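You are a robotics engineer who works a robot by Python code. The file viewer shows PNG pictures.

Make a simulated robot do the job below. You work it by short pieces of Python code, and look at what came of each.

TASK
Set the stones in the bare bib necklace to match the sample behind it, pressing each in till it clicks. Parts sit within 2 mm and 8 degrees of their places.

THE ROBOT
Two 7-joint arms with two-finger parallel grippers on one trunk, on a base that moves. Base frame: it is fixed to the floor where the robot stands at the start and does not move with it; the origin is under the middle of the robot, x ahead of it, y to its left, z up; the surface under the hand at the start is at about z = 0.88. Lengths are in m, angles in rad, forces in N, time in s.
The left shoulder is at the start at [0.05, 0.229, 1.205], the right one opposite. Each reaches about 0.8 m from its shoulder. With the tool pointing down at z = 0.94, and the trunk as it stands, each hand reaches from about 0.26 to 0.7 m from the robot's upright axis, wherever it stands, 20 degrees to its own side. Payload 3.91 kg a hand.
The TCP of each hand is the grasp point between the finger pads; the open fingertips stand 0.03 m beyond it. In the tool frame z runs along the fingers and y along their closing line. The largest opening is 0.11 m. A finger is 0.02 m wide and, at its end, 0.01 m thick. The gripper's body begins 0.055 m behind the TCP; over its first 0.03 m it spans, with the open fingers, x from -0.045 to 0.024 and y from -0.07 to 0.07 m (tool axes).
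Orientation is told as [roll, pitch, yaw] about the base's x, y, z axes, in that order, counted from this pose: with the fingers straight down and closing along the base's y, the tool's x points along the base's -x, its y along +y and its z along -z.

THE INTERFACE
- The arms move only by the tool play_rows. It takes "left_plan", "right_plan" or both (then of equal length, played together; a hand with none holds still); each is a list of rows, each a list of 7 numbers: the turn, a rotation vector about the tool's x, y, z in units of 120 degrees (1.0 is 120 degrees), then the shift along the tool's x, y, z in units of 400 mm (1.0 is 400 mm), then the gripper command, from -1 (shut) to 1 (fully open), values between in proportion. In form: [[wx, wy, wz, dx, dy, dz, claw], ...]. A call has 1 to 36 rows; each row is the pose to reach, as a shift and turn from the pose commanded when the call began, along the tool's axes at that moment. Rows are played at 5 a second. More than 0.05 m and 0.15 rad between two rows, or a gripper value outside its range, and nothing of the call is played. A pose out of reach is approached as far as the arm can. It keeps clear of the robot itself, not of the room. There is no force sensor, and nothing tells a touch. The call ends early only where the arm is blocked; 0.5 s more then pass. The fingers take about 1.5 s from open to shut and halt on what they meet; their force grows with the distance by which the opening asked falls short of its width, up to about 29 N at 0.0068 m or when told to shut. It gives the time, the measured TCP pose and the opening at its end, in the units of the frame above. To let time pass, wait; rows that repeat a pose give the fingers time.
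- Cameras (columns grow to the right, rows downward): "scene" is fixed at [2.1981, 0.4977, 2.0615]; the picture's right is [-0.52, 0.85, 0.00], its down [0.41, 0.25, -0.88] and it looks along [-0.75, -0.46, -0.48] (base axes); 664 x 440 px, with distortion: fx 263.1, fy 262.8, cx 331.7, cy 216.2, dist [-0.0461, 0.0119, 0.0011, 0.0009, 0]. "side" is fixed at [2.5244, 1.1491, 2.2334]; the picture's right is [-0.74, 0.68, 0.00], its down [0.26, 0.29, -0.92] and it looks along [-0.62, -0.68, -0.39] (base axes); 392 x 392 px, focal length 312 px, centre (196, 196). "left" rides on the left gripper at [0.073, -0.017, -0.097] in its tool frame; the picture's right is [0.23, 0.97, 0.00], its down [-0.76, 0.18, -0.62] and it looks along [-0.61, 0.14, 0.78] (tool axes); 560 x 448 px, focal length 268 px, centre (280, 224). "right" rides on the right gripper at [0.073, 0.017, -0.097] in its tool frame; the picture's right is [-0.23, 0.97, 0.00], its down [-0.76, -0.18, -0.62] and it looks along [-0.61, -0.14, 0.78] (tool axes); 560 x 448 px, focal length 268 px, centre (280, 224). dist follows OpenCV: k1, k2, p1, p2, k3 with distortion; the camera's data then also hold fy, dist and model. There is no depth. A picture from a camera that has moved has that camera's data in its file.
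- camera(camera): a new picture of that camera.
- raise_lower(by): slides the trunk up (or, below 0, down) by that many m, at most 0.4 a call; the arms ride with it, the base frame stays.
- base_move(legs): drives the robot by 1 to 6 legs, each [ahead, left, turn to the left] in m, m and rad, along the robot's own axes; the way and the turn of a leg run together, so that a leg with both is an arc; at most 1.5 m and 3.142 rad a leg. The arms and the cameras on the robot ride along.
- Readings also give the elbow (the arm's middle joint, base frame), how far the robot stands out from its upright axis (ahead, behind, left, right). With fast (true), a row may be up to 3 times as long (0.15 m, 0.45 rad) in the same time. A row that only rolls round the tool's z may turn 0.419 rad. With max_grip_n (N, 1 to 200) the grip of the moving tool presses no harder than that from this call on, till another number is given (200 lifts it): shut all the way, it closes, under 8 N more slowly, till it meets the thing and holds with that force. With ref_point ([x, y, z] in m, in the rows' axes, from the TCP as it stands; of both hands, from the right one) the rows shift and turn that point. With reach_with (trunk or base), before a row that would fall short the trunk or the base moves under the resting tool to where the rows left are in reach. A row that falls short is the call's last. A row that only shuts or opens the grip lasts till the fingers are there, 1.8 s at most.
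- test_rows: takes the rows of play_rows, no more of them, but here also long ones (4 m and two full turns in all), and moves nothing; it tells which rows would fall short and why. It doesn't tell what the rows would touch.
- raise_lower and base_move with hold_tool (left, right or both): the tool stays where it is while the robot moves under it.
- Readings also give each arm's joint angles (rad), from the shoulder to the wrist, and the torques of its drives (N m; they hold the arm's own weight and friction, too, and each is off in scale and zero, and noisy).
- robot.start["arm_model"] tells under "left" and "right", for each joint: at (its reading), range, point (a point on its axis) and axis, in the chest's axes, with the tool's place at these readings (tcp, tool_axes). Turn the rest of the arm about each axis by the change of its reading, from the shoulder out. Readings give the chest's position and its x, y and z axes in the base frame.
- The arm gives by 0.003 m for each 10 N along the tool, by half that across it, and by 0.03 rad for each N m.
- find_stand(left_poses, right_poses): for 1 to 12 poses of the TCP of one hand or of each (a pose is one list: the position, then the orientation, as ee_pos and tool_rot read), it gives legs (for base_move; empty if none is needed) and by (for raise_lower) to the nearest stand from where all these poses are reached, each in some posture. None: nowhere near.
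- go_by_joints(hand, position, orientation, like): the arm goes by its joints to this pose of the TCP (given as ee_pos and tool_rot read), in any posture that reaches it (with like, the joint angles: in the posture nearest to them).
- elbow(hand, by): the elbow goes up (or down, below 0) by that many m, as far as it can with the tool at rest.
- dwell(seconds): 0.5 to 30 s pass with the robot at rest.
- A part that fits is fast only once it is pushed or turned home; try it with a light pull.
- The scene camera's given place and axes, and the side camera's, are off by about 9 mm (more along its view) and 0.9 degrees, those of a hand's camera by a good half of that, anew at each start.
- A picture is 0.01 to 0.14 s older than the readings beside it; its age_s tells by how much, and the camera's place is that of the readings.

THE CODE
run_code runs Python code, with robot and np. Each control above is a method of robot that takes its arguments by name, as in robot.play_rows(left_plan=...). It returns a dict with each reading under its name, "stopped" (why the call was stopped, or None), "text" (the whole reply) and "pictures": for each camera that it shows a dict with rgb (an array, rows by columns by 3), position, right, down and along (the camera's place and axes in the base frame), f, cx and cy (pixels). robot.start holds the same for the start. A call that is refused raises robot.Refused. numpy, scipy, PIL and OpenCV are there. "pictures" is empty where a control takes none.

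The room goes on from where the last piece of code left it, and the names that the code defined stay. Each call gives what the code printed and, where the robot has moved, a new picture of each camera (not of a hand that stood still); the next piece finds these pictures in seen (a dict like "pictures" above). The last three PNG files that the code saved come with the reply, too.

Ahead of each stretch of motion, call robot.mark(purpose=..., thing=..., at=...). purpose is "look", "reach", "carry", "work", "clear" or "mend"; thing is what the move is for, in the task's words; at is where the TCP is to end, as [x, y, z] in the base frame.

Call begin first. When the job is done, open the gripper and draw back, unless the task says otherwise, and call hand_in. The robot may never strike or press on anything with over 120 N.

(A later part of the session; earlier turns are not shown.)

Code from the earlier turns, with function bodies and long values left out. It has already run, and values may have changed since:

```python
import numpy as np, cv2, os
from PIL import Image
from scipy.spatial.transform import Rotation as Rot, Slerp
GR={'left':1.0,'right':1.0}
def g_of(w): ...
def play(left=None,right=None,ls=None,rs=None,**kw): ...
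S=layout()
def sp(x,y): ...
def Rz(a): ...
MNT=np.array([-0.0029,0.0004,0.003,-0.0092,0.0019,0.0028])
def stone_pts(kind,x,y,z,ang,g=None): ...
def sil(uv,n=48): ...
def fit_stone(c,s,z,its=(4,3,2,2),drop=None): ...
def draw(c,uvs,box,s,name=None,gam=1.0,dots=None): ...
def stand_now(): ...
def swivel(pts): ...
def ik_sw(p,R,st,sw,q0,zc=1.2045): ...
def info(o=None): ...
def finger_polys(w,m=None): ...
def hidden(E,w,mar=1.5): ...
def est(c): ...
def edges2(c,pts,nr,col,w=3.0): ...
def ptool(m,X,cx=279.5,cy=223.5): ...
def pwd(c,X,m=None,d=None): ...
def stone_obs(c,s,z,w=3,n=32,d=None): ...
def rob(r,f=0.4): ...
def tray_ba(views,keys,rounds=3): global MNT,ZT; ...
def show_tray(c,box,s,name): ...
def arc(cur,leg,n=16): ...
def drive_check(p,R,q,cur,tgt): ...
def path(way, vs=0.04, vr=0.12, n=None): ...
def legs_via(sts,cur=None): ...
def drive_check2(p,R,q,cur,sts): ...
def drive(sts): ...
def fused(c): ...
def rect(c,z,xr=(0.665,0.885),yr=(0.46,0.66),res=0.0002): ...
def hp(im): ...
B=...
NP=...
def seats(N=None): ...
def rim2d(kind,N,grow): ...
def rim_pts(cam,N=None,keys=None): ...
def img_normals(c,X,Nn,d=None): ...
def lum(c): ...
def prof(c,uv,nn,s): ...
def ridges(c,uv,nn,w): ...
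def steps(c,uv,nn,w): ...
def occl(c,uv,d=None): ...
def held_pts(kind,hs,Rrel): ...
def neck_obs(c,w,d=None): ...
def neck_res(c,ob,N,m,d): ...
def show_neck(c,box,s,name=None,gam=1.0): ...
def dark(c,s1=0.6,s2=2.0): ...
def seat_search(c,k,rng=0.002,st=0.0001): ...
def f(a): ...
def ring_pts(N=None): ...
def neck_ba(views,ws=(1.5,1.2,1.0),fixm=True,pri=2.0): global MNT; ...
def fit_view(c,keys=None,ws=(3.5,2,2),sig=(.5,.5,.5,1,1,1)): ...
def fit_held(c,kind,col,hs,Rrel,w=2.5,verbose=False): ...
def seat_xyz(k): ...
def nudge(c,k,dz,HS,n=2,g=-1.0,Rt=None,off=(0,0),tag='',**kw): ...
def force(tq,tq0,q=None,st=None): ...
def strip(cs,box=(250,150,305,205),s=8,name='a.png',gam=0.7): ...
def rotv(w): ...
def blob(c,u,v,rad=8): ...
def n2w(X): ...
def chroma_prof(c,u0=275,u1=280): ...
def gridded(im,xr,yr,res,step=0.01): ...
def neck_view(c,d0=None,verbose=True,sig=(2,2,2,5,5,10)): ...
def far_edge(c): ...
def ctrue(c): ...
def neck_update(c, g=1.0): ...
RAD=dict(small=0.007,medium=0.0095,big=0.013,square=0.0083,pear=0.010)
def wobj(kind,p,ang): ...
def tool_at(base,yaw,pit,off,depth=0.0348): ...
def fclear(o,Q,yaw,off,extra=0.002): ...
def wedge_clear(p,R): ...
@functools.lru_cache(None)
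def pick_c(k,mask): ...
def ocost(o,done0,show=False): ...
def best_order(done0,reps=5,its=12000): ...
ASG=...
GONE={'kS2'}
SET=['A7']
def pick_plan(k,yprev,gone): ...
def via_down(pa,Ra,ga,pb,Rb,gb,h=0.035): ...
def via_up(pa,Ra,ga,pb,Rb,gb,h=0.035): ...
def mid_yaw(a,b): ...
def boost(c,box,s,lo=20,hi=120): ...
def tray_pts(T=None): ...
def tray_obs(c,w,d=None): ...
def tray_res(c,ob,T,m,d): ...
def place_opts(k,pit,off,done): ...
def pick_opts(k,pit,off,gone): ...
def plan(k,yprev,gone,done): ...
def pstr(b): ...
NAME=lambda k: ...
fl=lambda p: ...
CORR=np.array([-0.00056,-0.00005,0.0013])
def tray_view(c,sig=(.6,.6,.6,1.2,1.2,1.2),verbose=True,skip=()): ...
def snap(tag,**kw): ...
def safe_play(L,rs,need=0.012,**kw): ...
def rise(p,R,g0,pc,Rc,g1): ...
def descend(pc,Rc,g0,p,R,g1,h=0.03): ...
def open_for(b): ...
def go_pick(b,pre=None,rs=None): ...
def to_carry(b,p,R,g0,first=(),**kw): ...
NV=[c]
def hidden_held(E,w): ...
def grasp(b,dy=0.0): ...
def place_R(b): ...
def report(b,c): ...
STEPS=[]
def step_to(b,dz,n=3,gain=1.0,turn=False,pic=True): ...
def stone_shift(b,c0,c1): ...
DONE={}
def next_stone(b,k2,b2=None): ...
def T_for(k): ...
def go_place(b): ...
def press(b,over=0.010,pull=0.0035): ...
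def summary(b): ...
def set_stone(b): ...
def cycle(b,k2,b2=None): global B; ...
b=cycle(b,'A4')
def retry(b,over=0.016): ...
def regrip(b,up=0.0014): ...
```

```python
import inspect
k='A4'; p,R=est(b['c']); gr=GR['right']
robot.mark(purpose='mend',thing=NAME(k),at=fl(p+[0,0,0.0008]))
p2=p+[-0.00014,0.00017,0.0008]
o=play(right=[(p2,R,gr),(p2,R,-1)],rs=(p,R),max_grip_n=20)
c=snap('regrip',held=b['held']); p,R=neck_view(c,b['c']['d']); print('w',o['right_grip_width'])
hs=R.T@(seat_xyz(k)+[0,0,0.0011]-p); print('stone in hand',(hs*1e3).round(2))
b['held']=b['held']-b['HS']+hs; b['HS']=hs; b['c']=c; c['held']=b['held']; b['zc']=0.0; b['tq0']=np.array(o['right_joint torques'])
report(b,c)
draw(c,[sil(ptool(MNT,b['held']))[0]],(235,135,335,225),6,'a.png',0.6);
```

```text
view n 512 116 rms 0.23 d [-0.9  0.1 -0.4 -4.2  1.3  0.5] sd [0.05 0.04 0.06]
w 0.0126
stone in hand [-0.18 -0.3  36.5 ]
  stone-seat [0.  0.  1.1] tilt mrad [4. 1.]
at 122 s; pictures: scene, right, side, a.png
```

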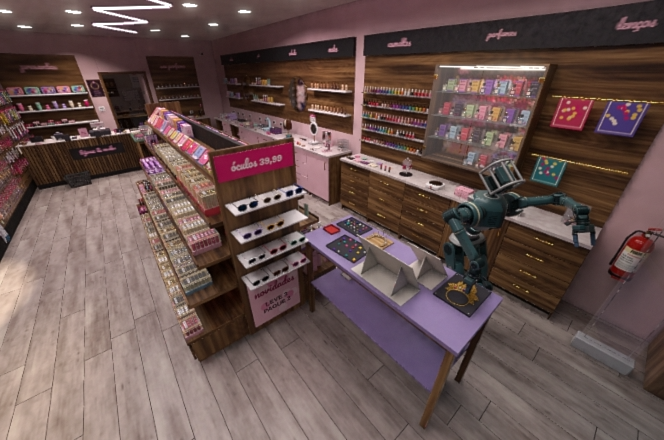

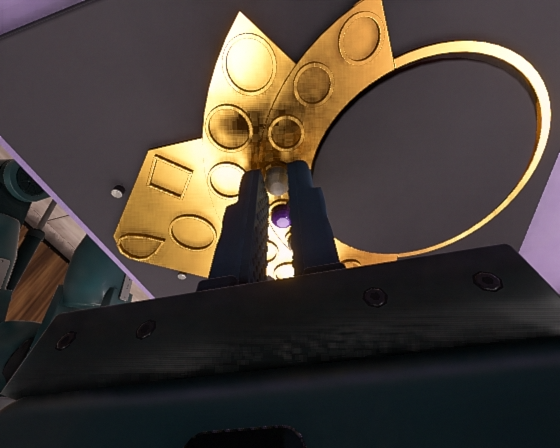

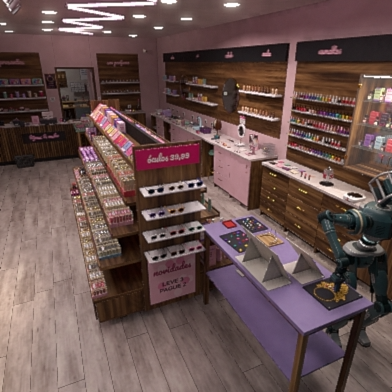

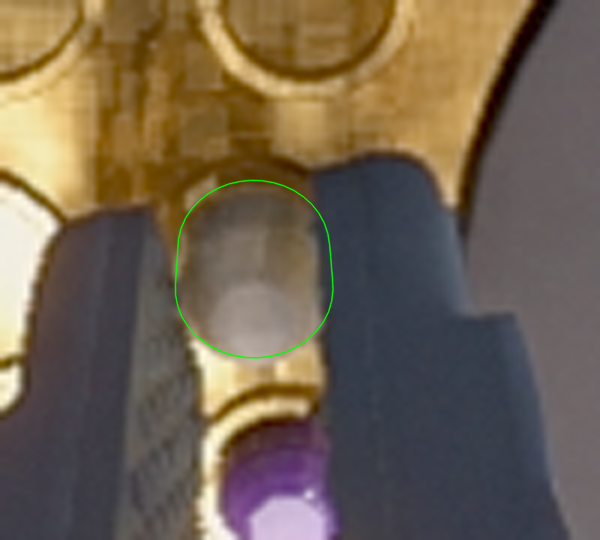

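```python
press(b); summary(b)
```

```text
stone-seat [ 0.08  0.33 -0.38] tilt mrad [2. 1.] 
  slip px -0.2 (0.98) force [ 1.1 -0.1  0.7] still over -0.1
  stone-seat [-0.05  0.2  -0.36] tilt mrad [27. 23.] 
  PULL: stone rose against necklace 0.12 mm; slip px 0.1 (0.97) necklace tilt [-23.  27.  -1.] force [ 0.8  1.2 -3.7] w 0.0135
  holds
at 125 s; pictures: scene, side, s.png
```

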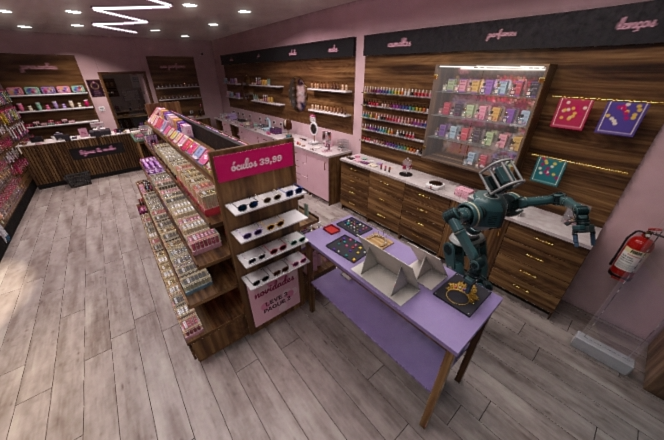

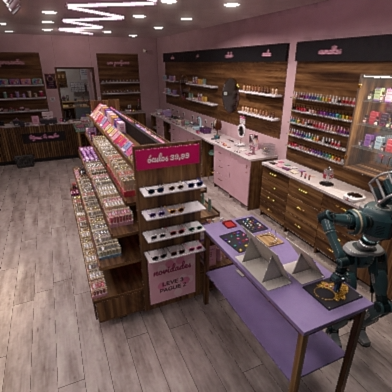

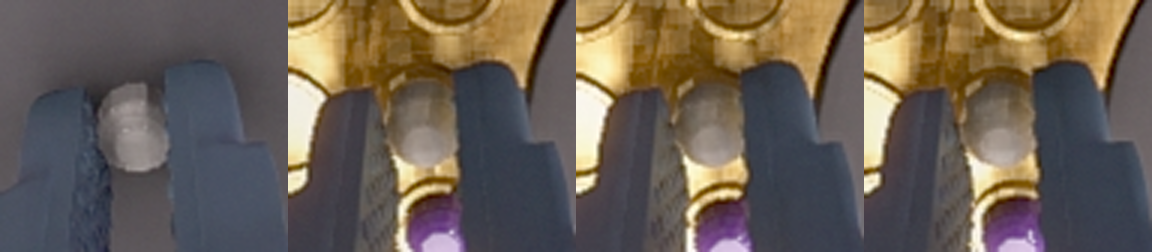

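```python
DEPTH=0.0350
done=SET+['A4']
for order in (['A9','A8'],['A8','A9']):
    g=set(GONE); d=list(done); y=b['y']
    for k in order:
        q=plan(k,y,g,d); print(pstr(q)); g.add(ASG[k]); d.append(k); y=q['y']
    print()
```

```text
A9 tS1 pit -0.14 off 1.0 | pick yaw -111 finger 17.7 stand 139 seen 5 | place yaw -111 finger 19.8 stand 27
A8 wS4 pit 0.00 off -2.5 | pick yaw -104 finger 5.6 stand 24 seen 3 | place yaw -90 finger 2.2 stand 17

A8 wS4 pit 0.00 off 0.0 | pick yaw -111 finger 5.4 stand 26 seen 4 | place yaw -96 finger 3.4 stand 19
A9 tS1 pit -0.22 off 4.5 | pick yaw -89 finger 19.1 stand 132 seen 6 | place yaw -90 finger 3.0 stand 15

at 125 s; pictures: none, as the robot has not moved
```

```python
B=b=next_stone(b,'A9')
```

```text
necklace shift mm [ 0.6 -0. ] yaw mrad 13.9 tip [-0.2 -2.3]
A9 tS1 pit -0.14 off 1.0 | pick yaw -111 finger 17.7 stand 139 seen 5 | place yaw -111 finger 19.8 stand 26
  view n 45 49 rms 0.17 d [-1.  -1.4  0.3 -2.3  0.6 -2.5] sd [0.91 0.93 0.94]
t 133.9 tcp [0.7516, -0.3172, 0.9309] rot [0.0, -0.136, -1.939] w 0.0239 q [0.07, 1.827, -0.738, 1.354, -1.213, 1.117, -0.681] elb [0.5213, -0.3941, 1.2701] sw 51 st [ 0.058 -0.125  0.929] zc 1.2034
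  tray view ['pM1', 'tS1', 'kM1', 'tM2', 'big'] 34 rms 0.34 d [-1.   0.3 -0.6 -0.3  0.5 -0.5] sd [0.08 0.08 0.11]
  stone in tool [ 3.91  0.64 47.01] wanted [ 2.81 -0.   46.37]
at 134 s; pictures: scene, right, left, side, c.png, a.png
```

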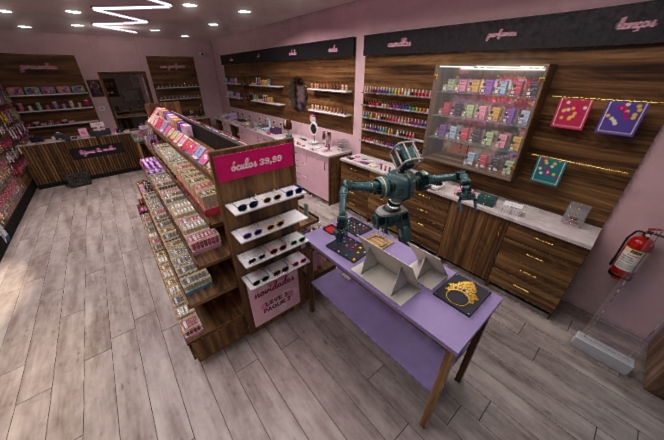

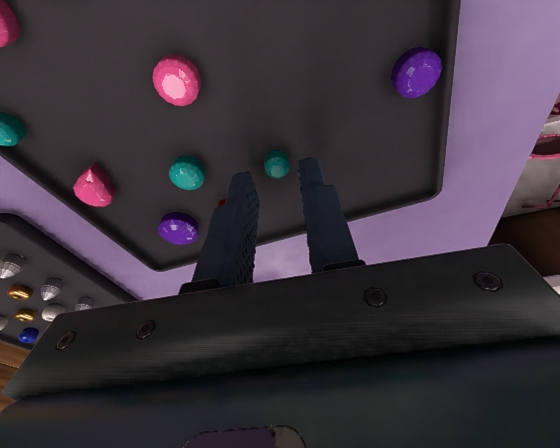

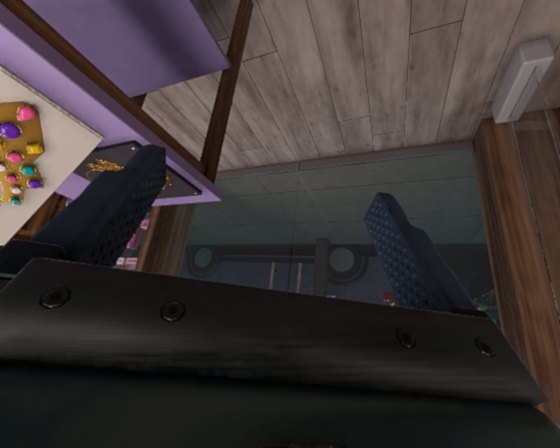

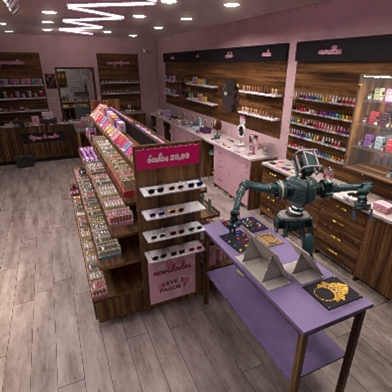

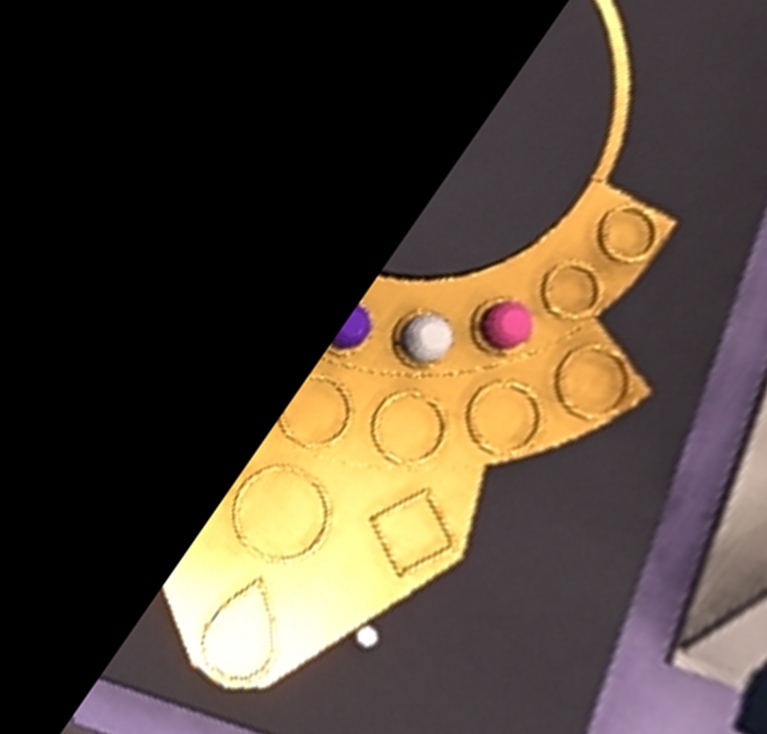

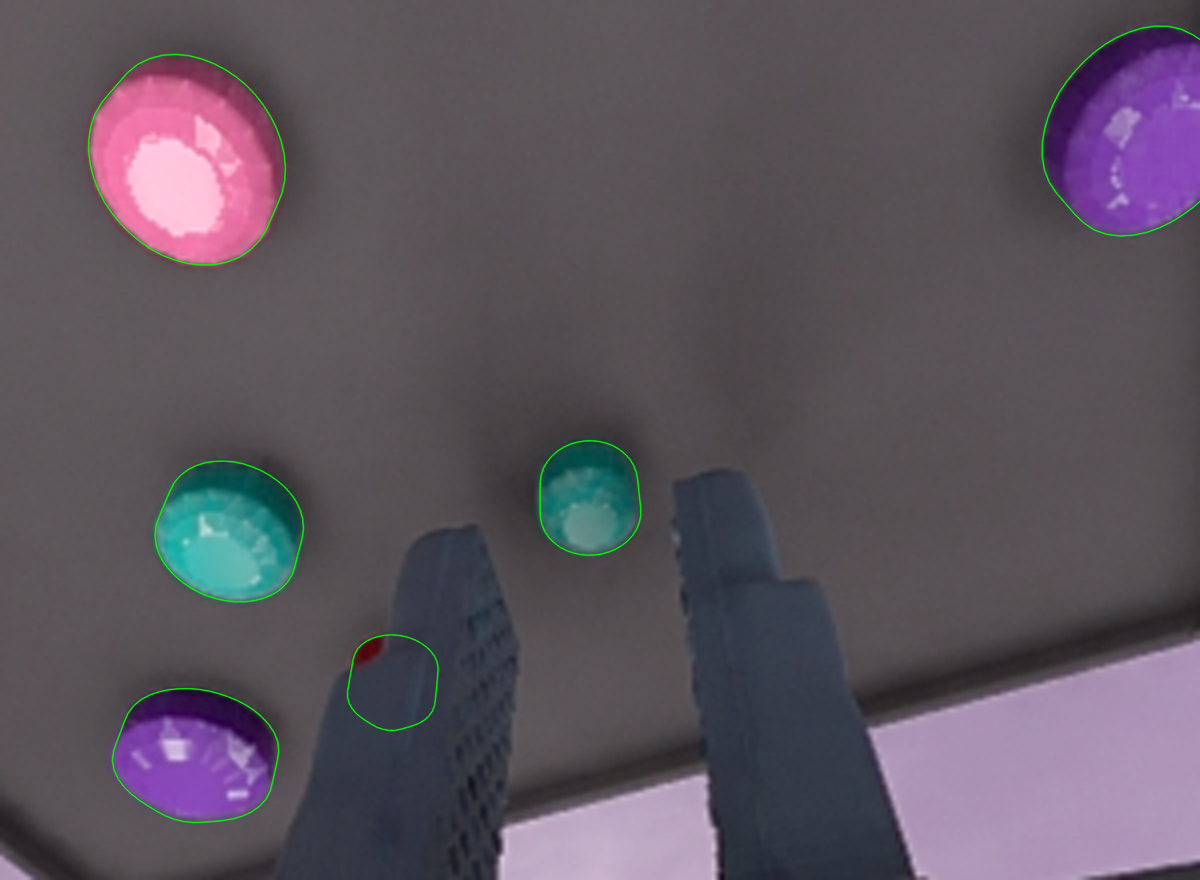

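```python
for f in('a.png','c.png','s.png'):
    if os.path.exists(f): os.remove(f)
grasp(b)
```

```text
local [-0.14  0.23]
  tray view ['pM1', 'kM1', 'tM2', 'big'] 30 rms 0.37 d [-0.3 -1.   0.7 -0.3  0.2  0.8] sd [0.08 0.08 0.1 ]
  width 0.0127 by map [ 0.3  -0.46 35.97]
  by outline [ 0.44 -0.2  35.95] 19
at 136 s; pictures: scene, right, side, b.png
```

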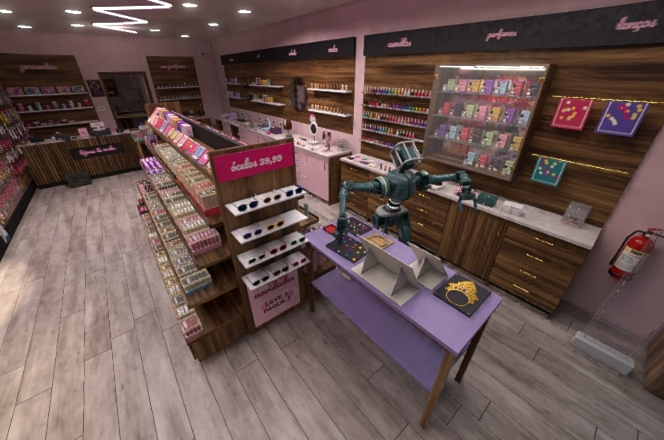

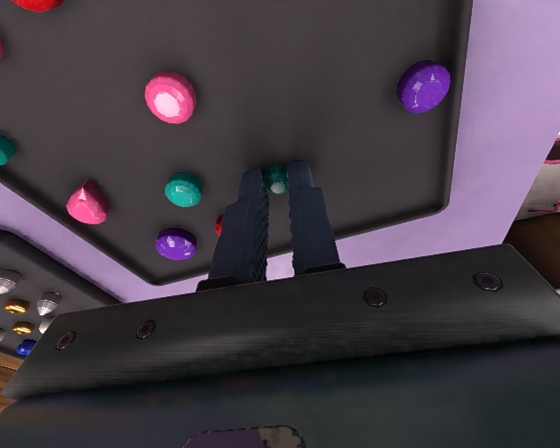

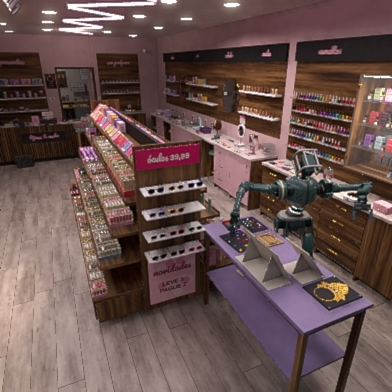

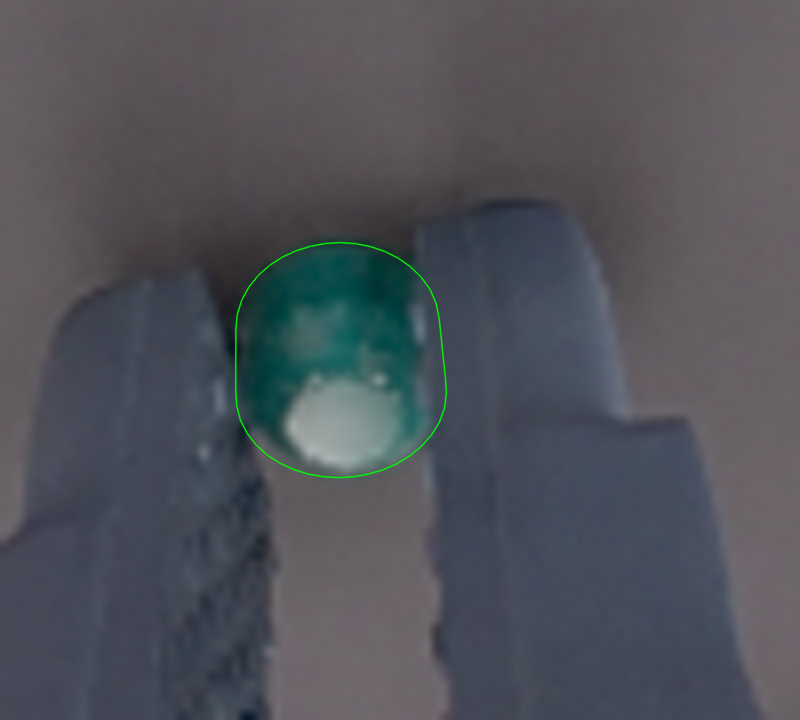

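```python
if os.path.exists('b.png'): os.remove('b.png')
e=go_place(b)
draw(b['c'],[sil(ptool(MNT,b['held']))[0],sil(ptool(MNT,b['held']-CORR))[0]],(235,135,335,225),8,'b.png',0.6);
```

```text
t 144.6 tcp [0.8169, 0.4913, 0.9383] rot [0.0, -0.138, -1.936] w 0.0127 q [-0.215, 1.901, -0.367, 1.688, -1.304, 1.103, -0.255] elb [0.6621, 0.3272, 1.2929] sw 53 st [0.187 0.569 0.932] zc 1.205
  view n 422 64 rms 0.24 d [-1.2 -1.4 -1.6 -8.  -1.1 -1.6] sd [0.1  0.16 0.17]
  stone-seat [-0.84 -2.67  7.43] tilt mrad [-4.  9.]
at 145 s; pictures: scene, right, left, side, a.png, b.png
```

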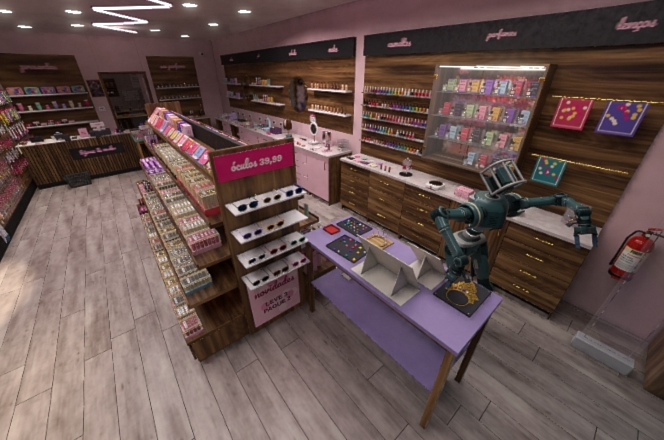

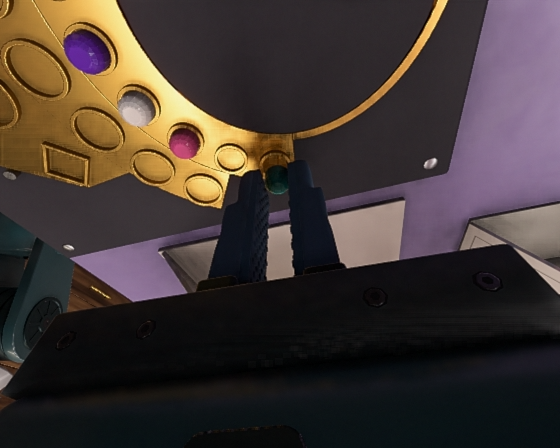

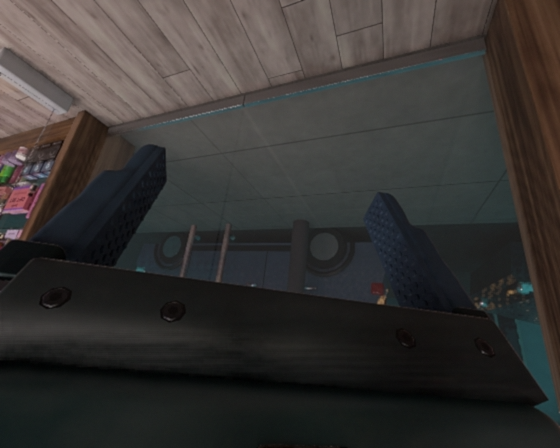

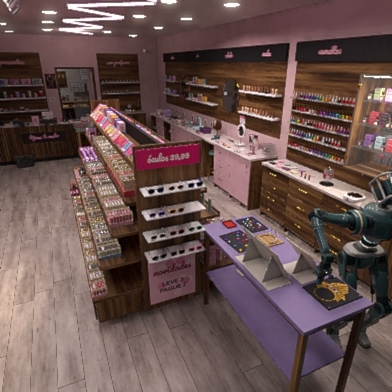

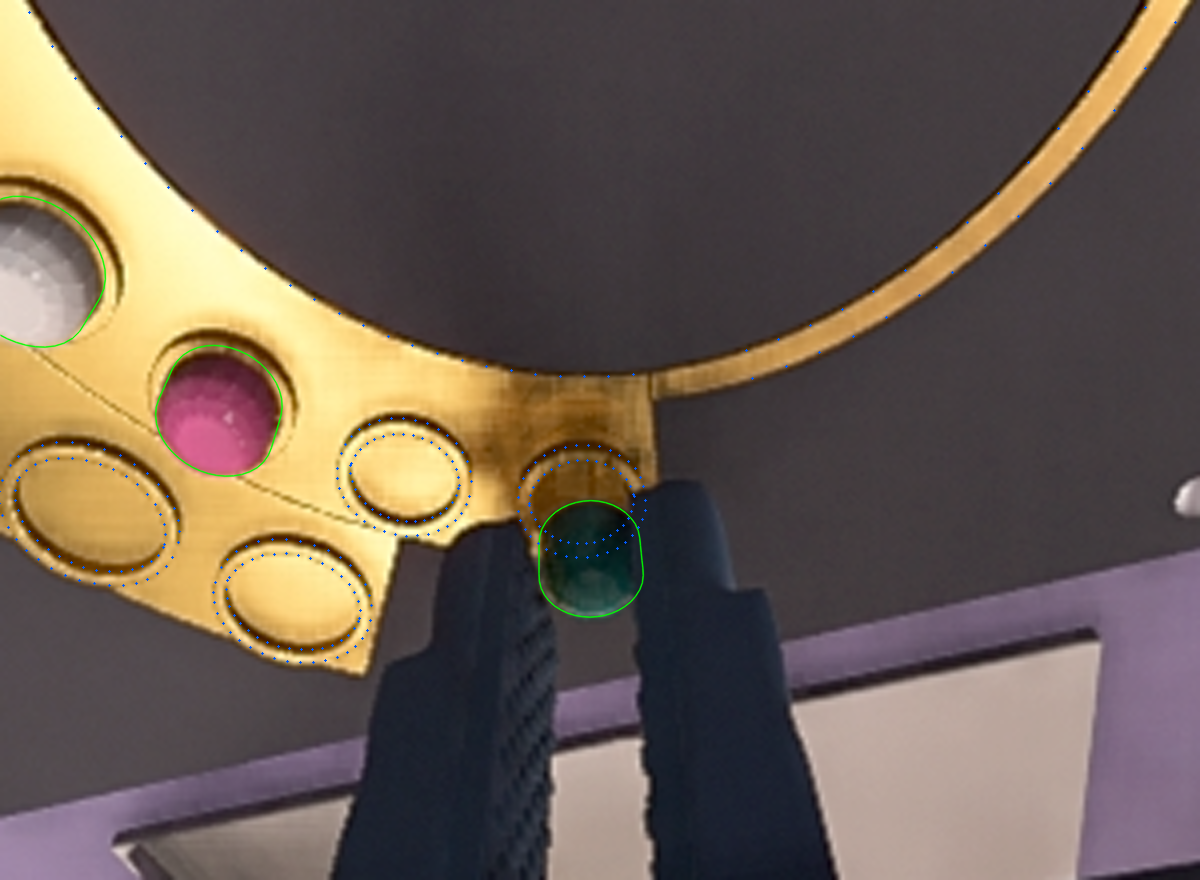

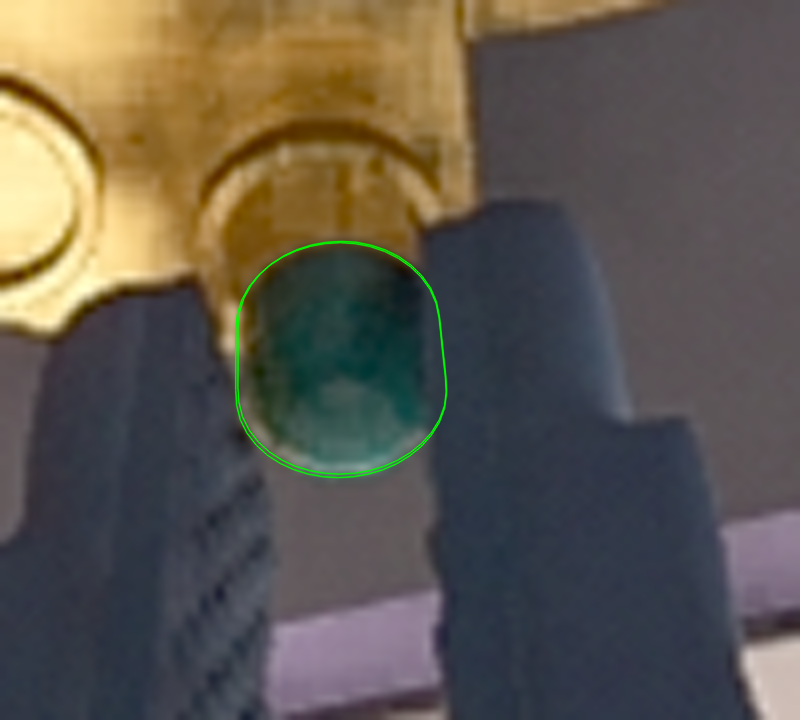

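```python
def finish(b,e):
    rot=S[b['k']]['kind'] in('square','pear')
    if np.hypot(*e[:2])>1.5 or e[2]>9.5 or rot: e=step_to(b,0.0045,gain=0.85,turn=rot,pic=False)
    e=step_to(b,-0.0003,gain=0.85,pic=False)
    if e[2]<1.7 and np.hypot(*e[:2])<0.7: press(b)
    else: b['ok']=False; print('  NOT IN THE SEAT')
finish(b,e); summary(b)
```

```text
view n 385 65 rms 0.24 d [-1.3 -0.  -0.9 -6.9 -3.3 -4.5] sd [0.11 0.16 0.17]
  stone-seat [-0.21 -0.36  3.59] tilt mrad [-5.  9.] 
  force [-0. -0. -0.]
  view n 373 65 rms 0.25 d [-1.1  0.2 -1.5 -8.3 -2.8 -3.3] sd [0.12 0.16 0.17]
  stone-seat [-0.26 -0.17  0.79] tilt mrad [-4.  9.] 
  force [ 0.7 -0.1  0.9]
  stone-seat [-0.25 -0.17  0.64] tilt mrad [-6.  9.] 
  slip px 0.3 (0.98) force [ 1.9 -1.5  2. ] still over 1.3
  stone-seat [0.14 0.73 6.12] tilt mrad [-12.  11.] 
  PULL: stone rose against necklace 5.37 mm; slip px -0.1 (0.97) necklace tilt [-0. -6. -1.] force [ 1.2  0.4 -2.5] w 0.0136
  DOES NOT HOLD
at 149 s; pictures: scene, right, side, s.png
```

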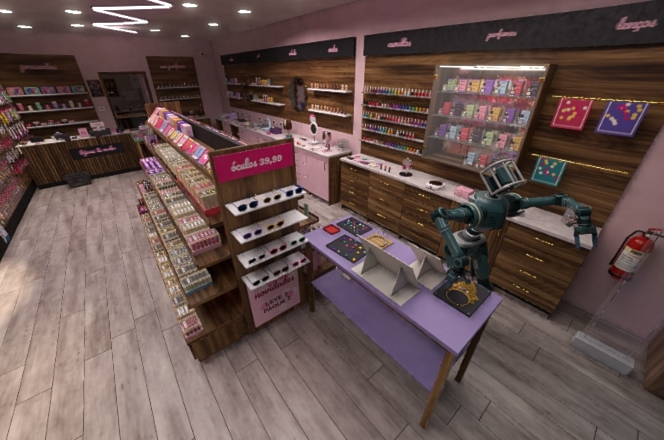

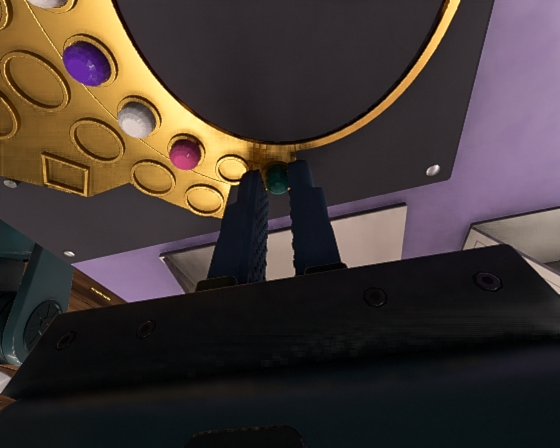

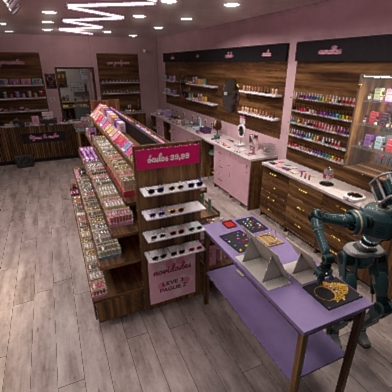

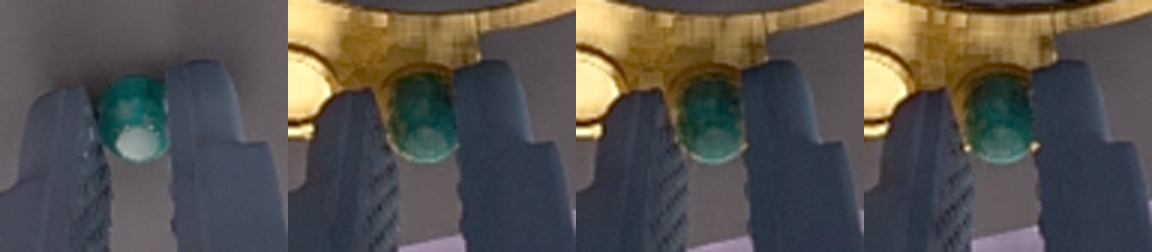

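```python
for k,d in DONE.items():
    print(k,'HS',(d['HS']*1e3).round(2),'e_in',np.round(d.get('e_in',[0]),2),'pit',d['pit'])
def rimline(c,k,r,z):
    a=np.linspace(0,2*np.pi,60); X=np.c_[seats()[k][0][0]+r*np.cos(a),seats()[k][0][1]+r*np.sin(a),np.full(60,z)]
    return pwd(c,X)
ims=[]
for bb in (DONE['A4'],b):
    row=[]
    for c in bb['strip'][:2]:
        k=bb['k']; r=NP['r_small']
        row.append(draw(c,[],(250,150,310,205),7,None,0.55))
    c=bb['strip'][1]
    row.append(draw(c,[rimline(c,k,r,NP['z']),rimline(c,k,r+NP['wall'],NP['z'])],(250,150,310,205),7,None,0.55))
    ims.append(np.hstack(row))
Image.fromarray(np.vstack(ims)).save('s.png')
```

```text
A6 HS [-0.94 -0.25 35.27] e_in [ 0.11 -0.   -0.04] pit 0
A5 HS [-1.46 -0.25 34.68] e_in [0.15 0.26 0.62] pit 0
A4 HS [-0.18 -0.3  36.5 ] e_in [ 0.08  0.33 -0.38] pit 0
at 149 s; pictures: s.png
```

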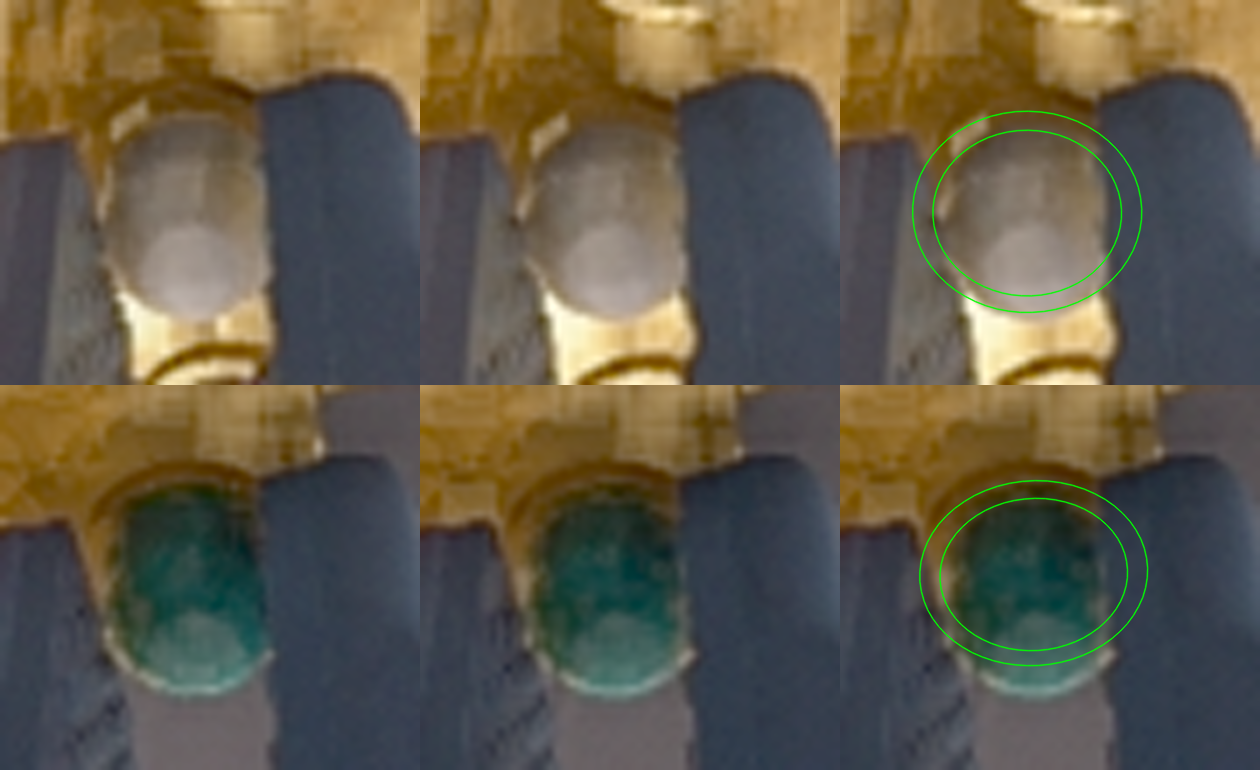

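```python
BIAS=np.array([0.00012,0.0002])
def step_to(b,dz,n=3,gain=1.0,turn=False,pic=True,**kw):
    k=b['k']; p,R=est(b['c']); Rt=R
    if turn: Rt=Rz(-Rot.from_matrix(R@place_R(b).T).as_rotvec()[2])@R
    e=p+Rt@b['HS']-seat_xyz(k); bias=(Rz(b['y']+1.937)[:2,:2]@BIAS); dp=np.r_[-gain*(e[:2]-bias),dz-e[2]]
    fr=np.linspace(0,1,n+1)[1:]; L=[(p+np.r_[dp[:2],dp[2]*f],Rt,-1) for f in (np.r_[0.15,fr[1:]] if dz<0.003 else fr)]
    o=play(right=L,rs=(p,R),**kw)
    if dz>0.003: b['tq0']=np.array(o['right_joint torques'])
    c=snap('near',held=b['held']); p2,R2=neck_view(c,b['c']['d']); NV.append(c); b['c']=c; e2=report(b,c); b['zc']=dz-e2[2]*1e-3
    STEPS.append(dict(k=k,dp=dp,got=p2+R2@b['HS']-p-Rt@b['HS'],rot=Rot.from_matrix(R2@Rt.T).as_rotvec(),tilt0=(R@b['Rrel'][:,2])[:2]))
    print('  force',force(o['right_joint torques'],b['tq0']).round(1))
    if pic: show_neck(c,(210,120,350,230),7,'b.png',0.7)
    return e2
os.remove('s.png')
neck_view(b['c'],b['strip'][1]['d']); report(b,b['c'])
robot.mark(purpose='mend',thing=NAME('A9'),at=fl(seat_xyz('A9')-est(b['c'])[1]@b['HS']))
e=step_to(b,-0.0003,gain=0.9,pic=True,max_grip_n=20)
```

```text
view n 234 7 rms 0.32 d [ 0.3 -0.5  0.3 -2.3 -5.5 -5.9] sd [0.19 0.25 0.27]
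  stone-seat [0.02 0.55 5.74] tilt mrad [-10.   7.] 
  view n 371 65 rms 0.25 d [-0.7 -0.4 -1.  -7.1 -2.2 -2.1] sd [0.12 0.16 0.18]
  stone-seat [-0.28 -0.17  0.6 ] tilt mrad [-4.  7.] 
  force [ 0.  -1.2  5.7]
at 150 s; pictures: scene, right, side, b.png
```

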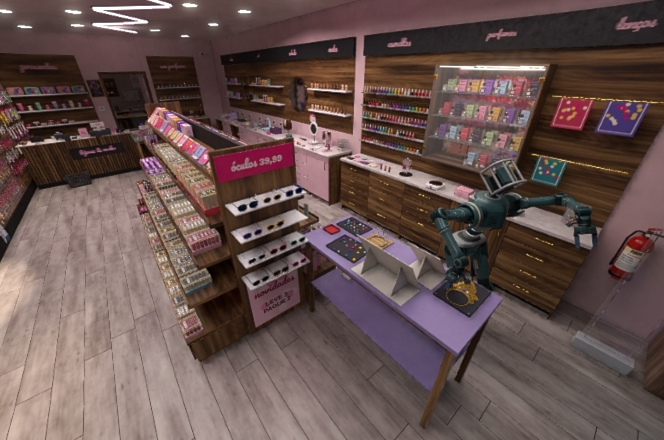

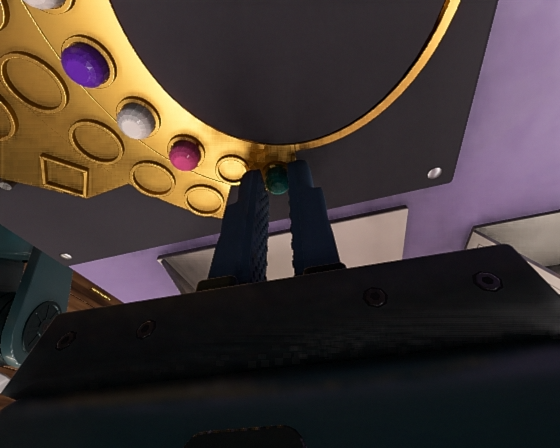

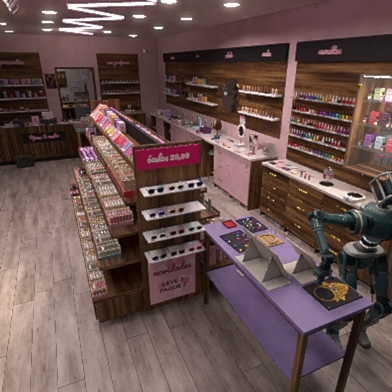

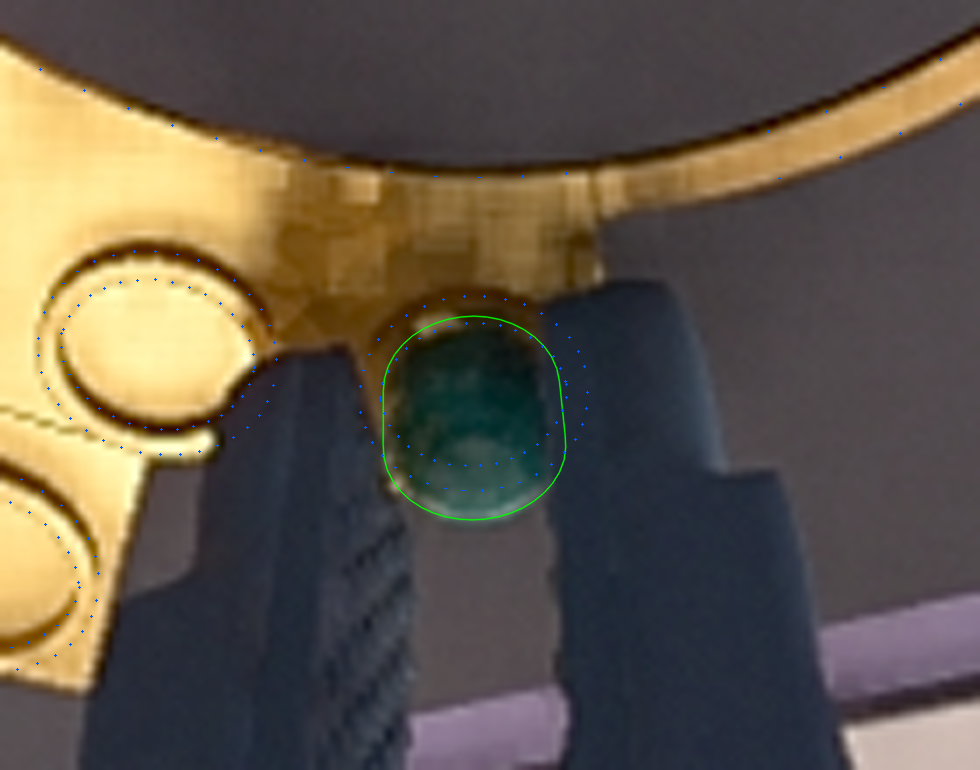

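```python
def push(b,over):
    # press to 'over' beyond the touch height and look while pressing
    k=b['k']; p,R=est(b['c']); zc=b['zc']; c0=b['c']; b['c0']=c0; b['p0']=(p,R)
    robot.mark(purpose='work',thing=NAME(k),at=fl(p)); e0=(p+R@b['HS']-seat_xyz(k))*1e3
    o=play(right=[(p+[0,0,-over*f-zc],R,-1) for f in(0.45,0.85,1.0)],rs=(p,R),max_grip_n=200); b['over']=over
    c=snap('peak',held=b['held']); neck_view(c,c0['d']+[0,0,0,0,0,0],verbose=False); e1=report(b,c); s1=stone_shift(b,c0,c); b['cp']=c
    print('  peak: sank %.2f'%(e0[2]-e1[2]-s1[0]/0.95),'slip px %.1f (%.2f)'%s1,'force',force(o['right_joint torques'],b['tq0']).round(1),'w',o['right_grip_width'],'d',(c['d']*1e3).round(1))
    return e0[2]-e1[2]-s1[0]/0.95
s_=push(b,0.014)
Image.fromarray(np.hstack([draw(x,[],(245,145,315,210),8,None,0.55) for x in (b['c0'],b['cp'])])).save('b.png')
```

```text
stone-seat [-0.06  0.28 -1.32] tilt mrad [-10.  14.] 
  peak: sank -1.35 slip px 3.1 (0.92) force [ 1.2 -3.8 24.8] w 0.0126 d [-0.3 -0.4 -1.7 -5.1 -5.  -2.3]
at 151 s; pictures: scene, side, b.png
```

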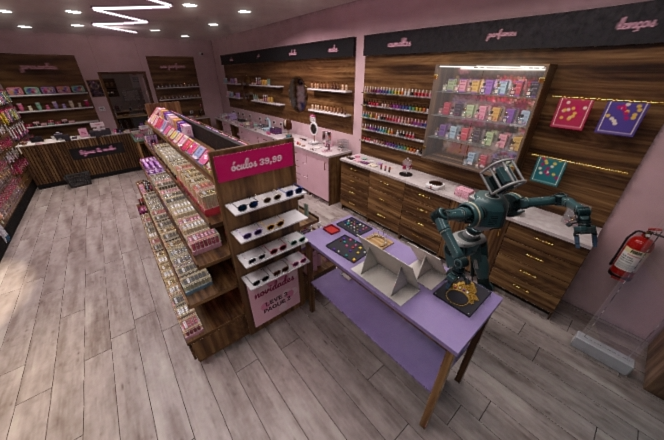

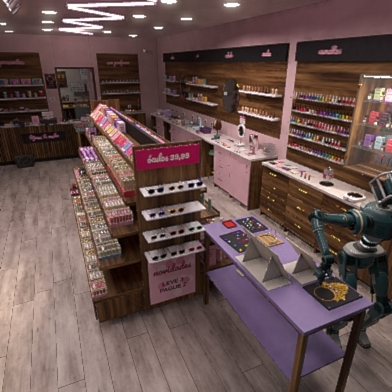

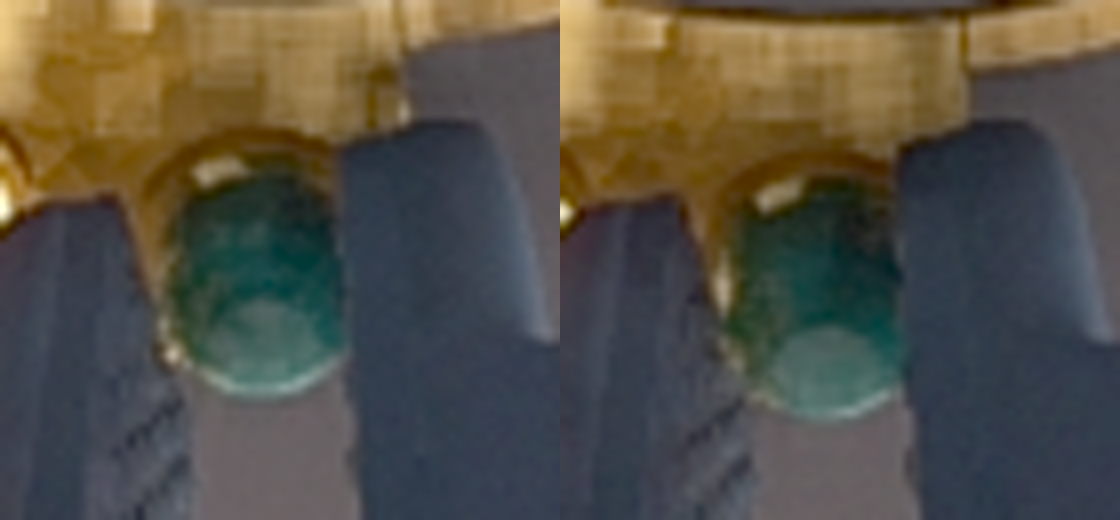

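```python
def seated(c,k,dz=0):
    return sil(pwd(c,stone_pts(S[k]['kind'],*(seat_xyz(k)+[0,0,dz]),seats()[k][1])))[0]
def table_(c,k,dz=0):
    X=stone_pts(S[k]['kind'],*(seat_xyz(k)+[0,0,dz]),seats()[k][1]); return pwd(c,X[2*len(X)//3:])
rows=[]
for c in (b['c0'],b['cp']):
    r1=draw(c,[seated(c,'A9'),table_(c,'A9')],(250,150,305,205),8,None,0.55)
    r2=draw(c,[seated(c,'A7'),table_(c,'A7')],(158,128,213,183),8,None,0.7)
    r3=draw(c,[seated(c,'A6'),table_(c,'A6')],(108,93,163,148),8,None,0.9)
    rows.append(np.hstack([r1,r2,r3]))
Image.fromarray(np.vstack(rows)).save('b.png')
```

```text
at 151 s; pictures: b.png
```

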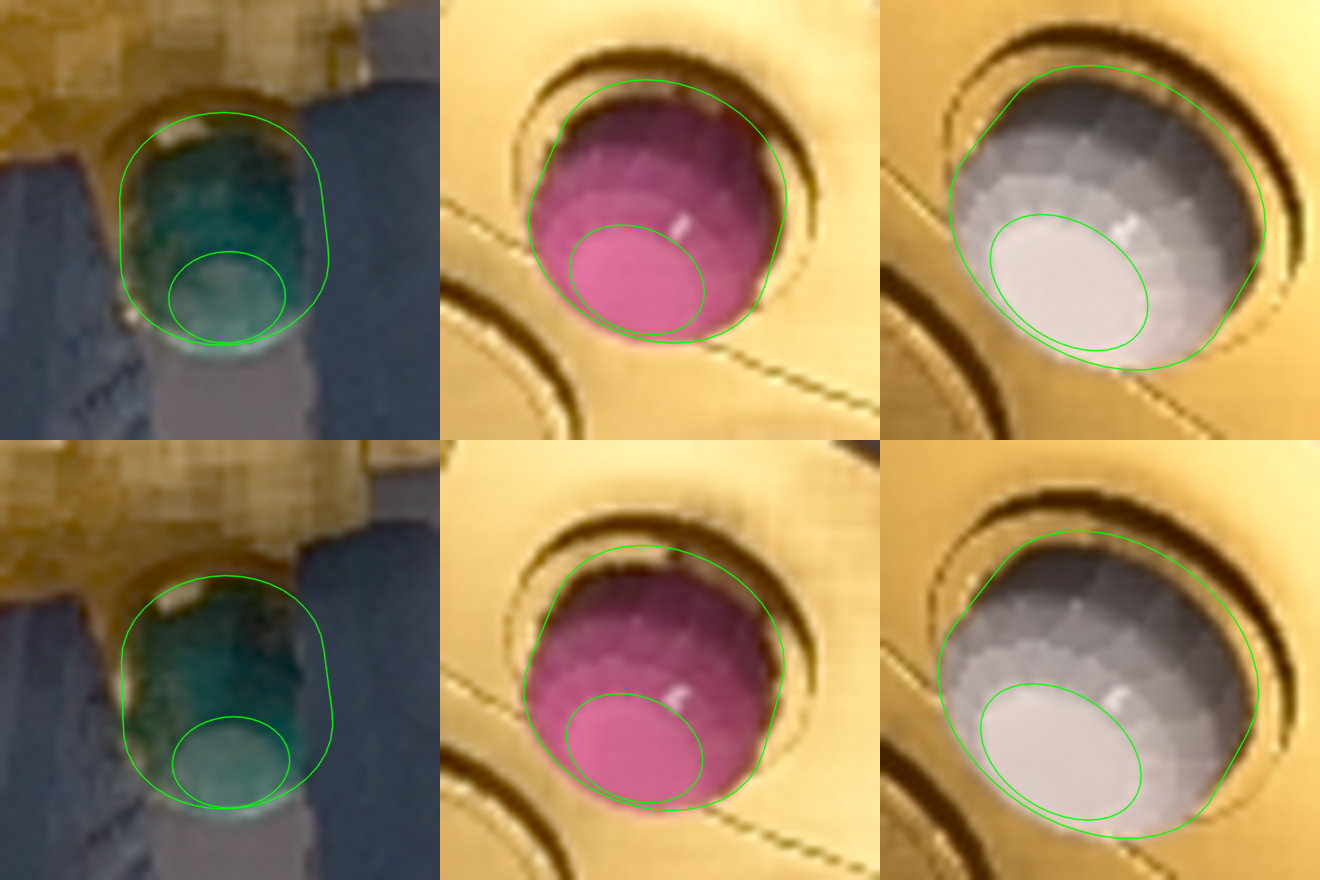

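```python
k='A9'; c=b['cp']; p,R=est(c); p0,R0=b['p0']
pcmd=p0+[0,0,-b['over']]           # where the arm is told to be now
robot.mark(purpose='mend',thing=NAME(k),at=fl(p+[0,0,0.010]))
gr=g_of(2*RAD['small']+0.0035); TIP=np.array([0,-0.0002,0.0329])
top=seat_xyz(k)+[0,0,0.0012+0.0109+0.0005]; pt=top-R0@TIP
pe=np.r_[p0[:2],p[2]+0.0005]
L=[((pcmd+pe)/2,R0,-1),(pe,R0,-1),(pe,R0,gr),(np.r_[pe[:2],pe[2]+0.006],R0,gr),(pt+[0,0,0.003],R0,gr),(pt+[0,0,0.003],R0,-1)]
o=play(right=L,rs=(pcmd,R0),max_grip_n=20); b['tq0']=np.array(o['right_joint torques'])
c=snap('above'); p,R=neck_view(c,b['c0']['d']); b['c']=c
print('w',o['right_grip_width'],'tip-top',((p+R@TIP-top)*1e3).round(2))
draw(c,[seated(c,'A9'),table_(c,'A9')],(235,125,335,215),8,'b.png',0.55);
```

```text
view n 431 64 rms 0.23 d [ 1.2 -0.4 -1.2 -5.5 -3.9  9.1] sd [0.11 0.18 0.17]
w 0.0 tip-top [ 1.63 -1.33  2.32]
at 153 s; pictures: scene, right, side, b.png
```

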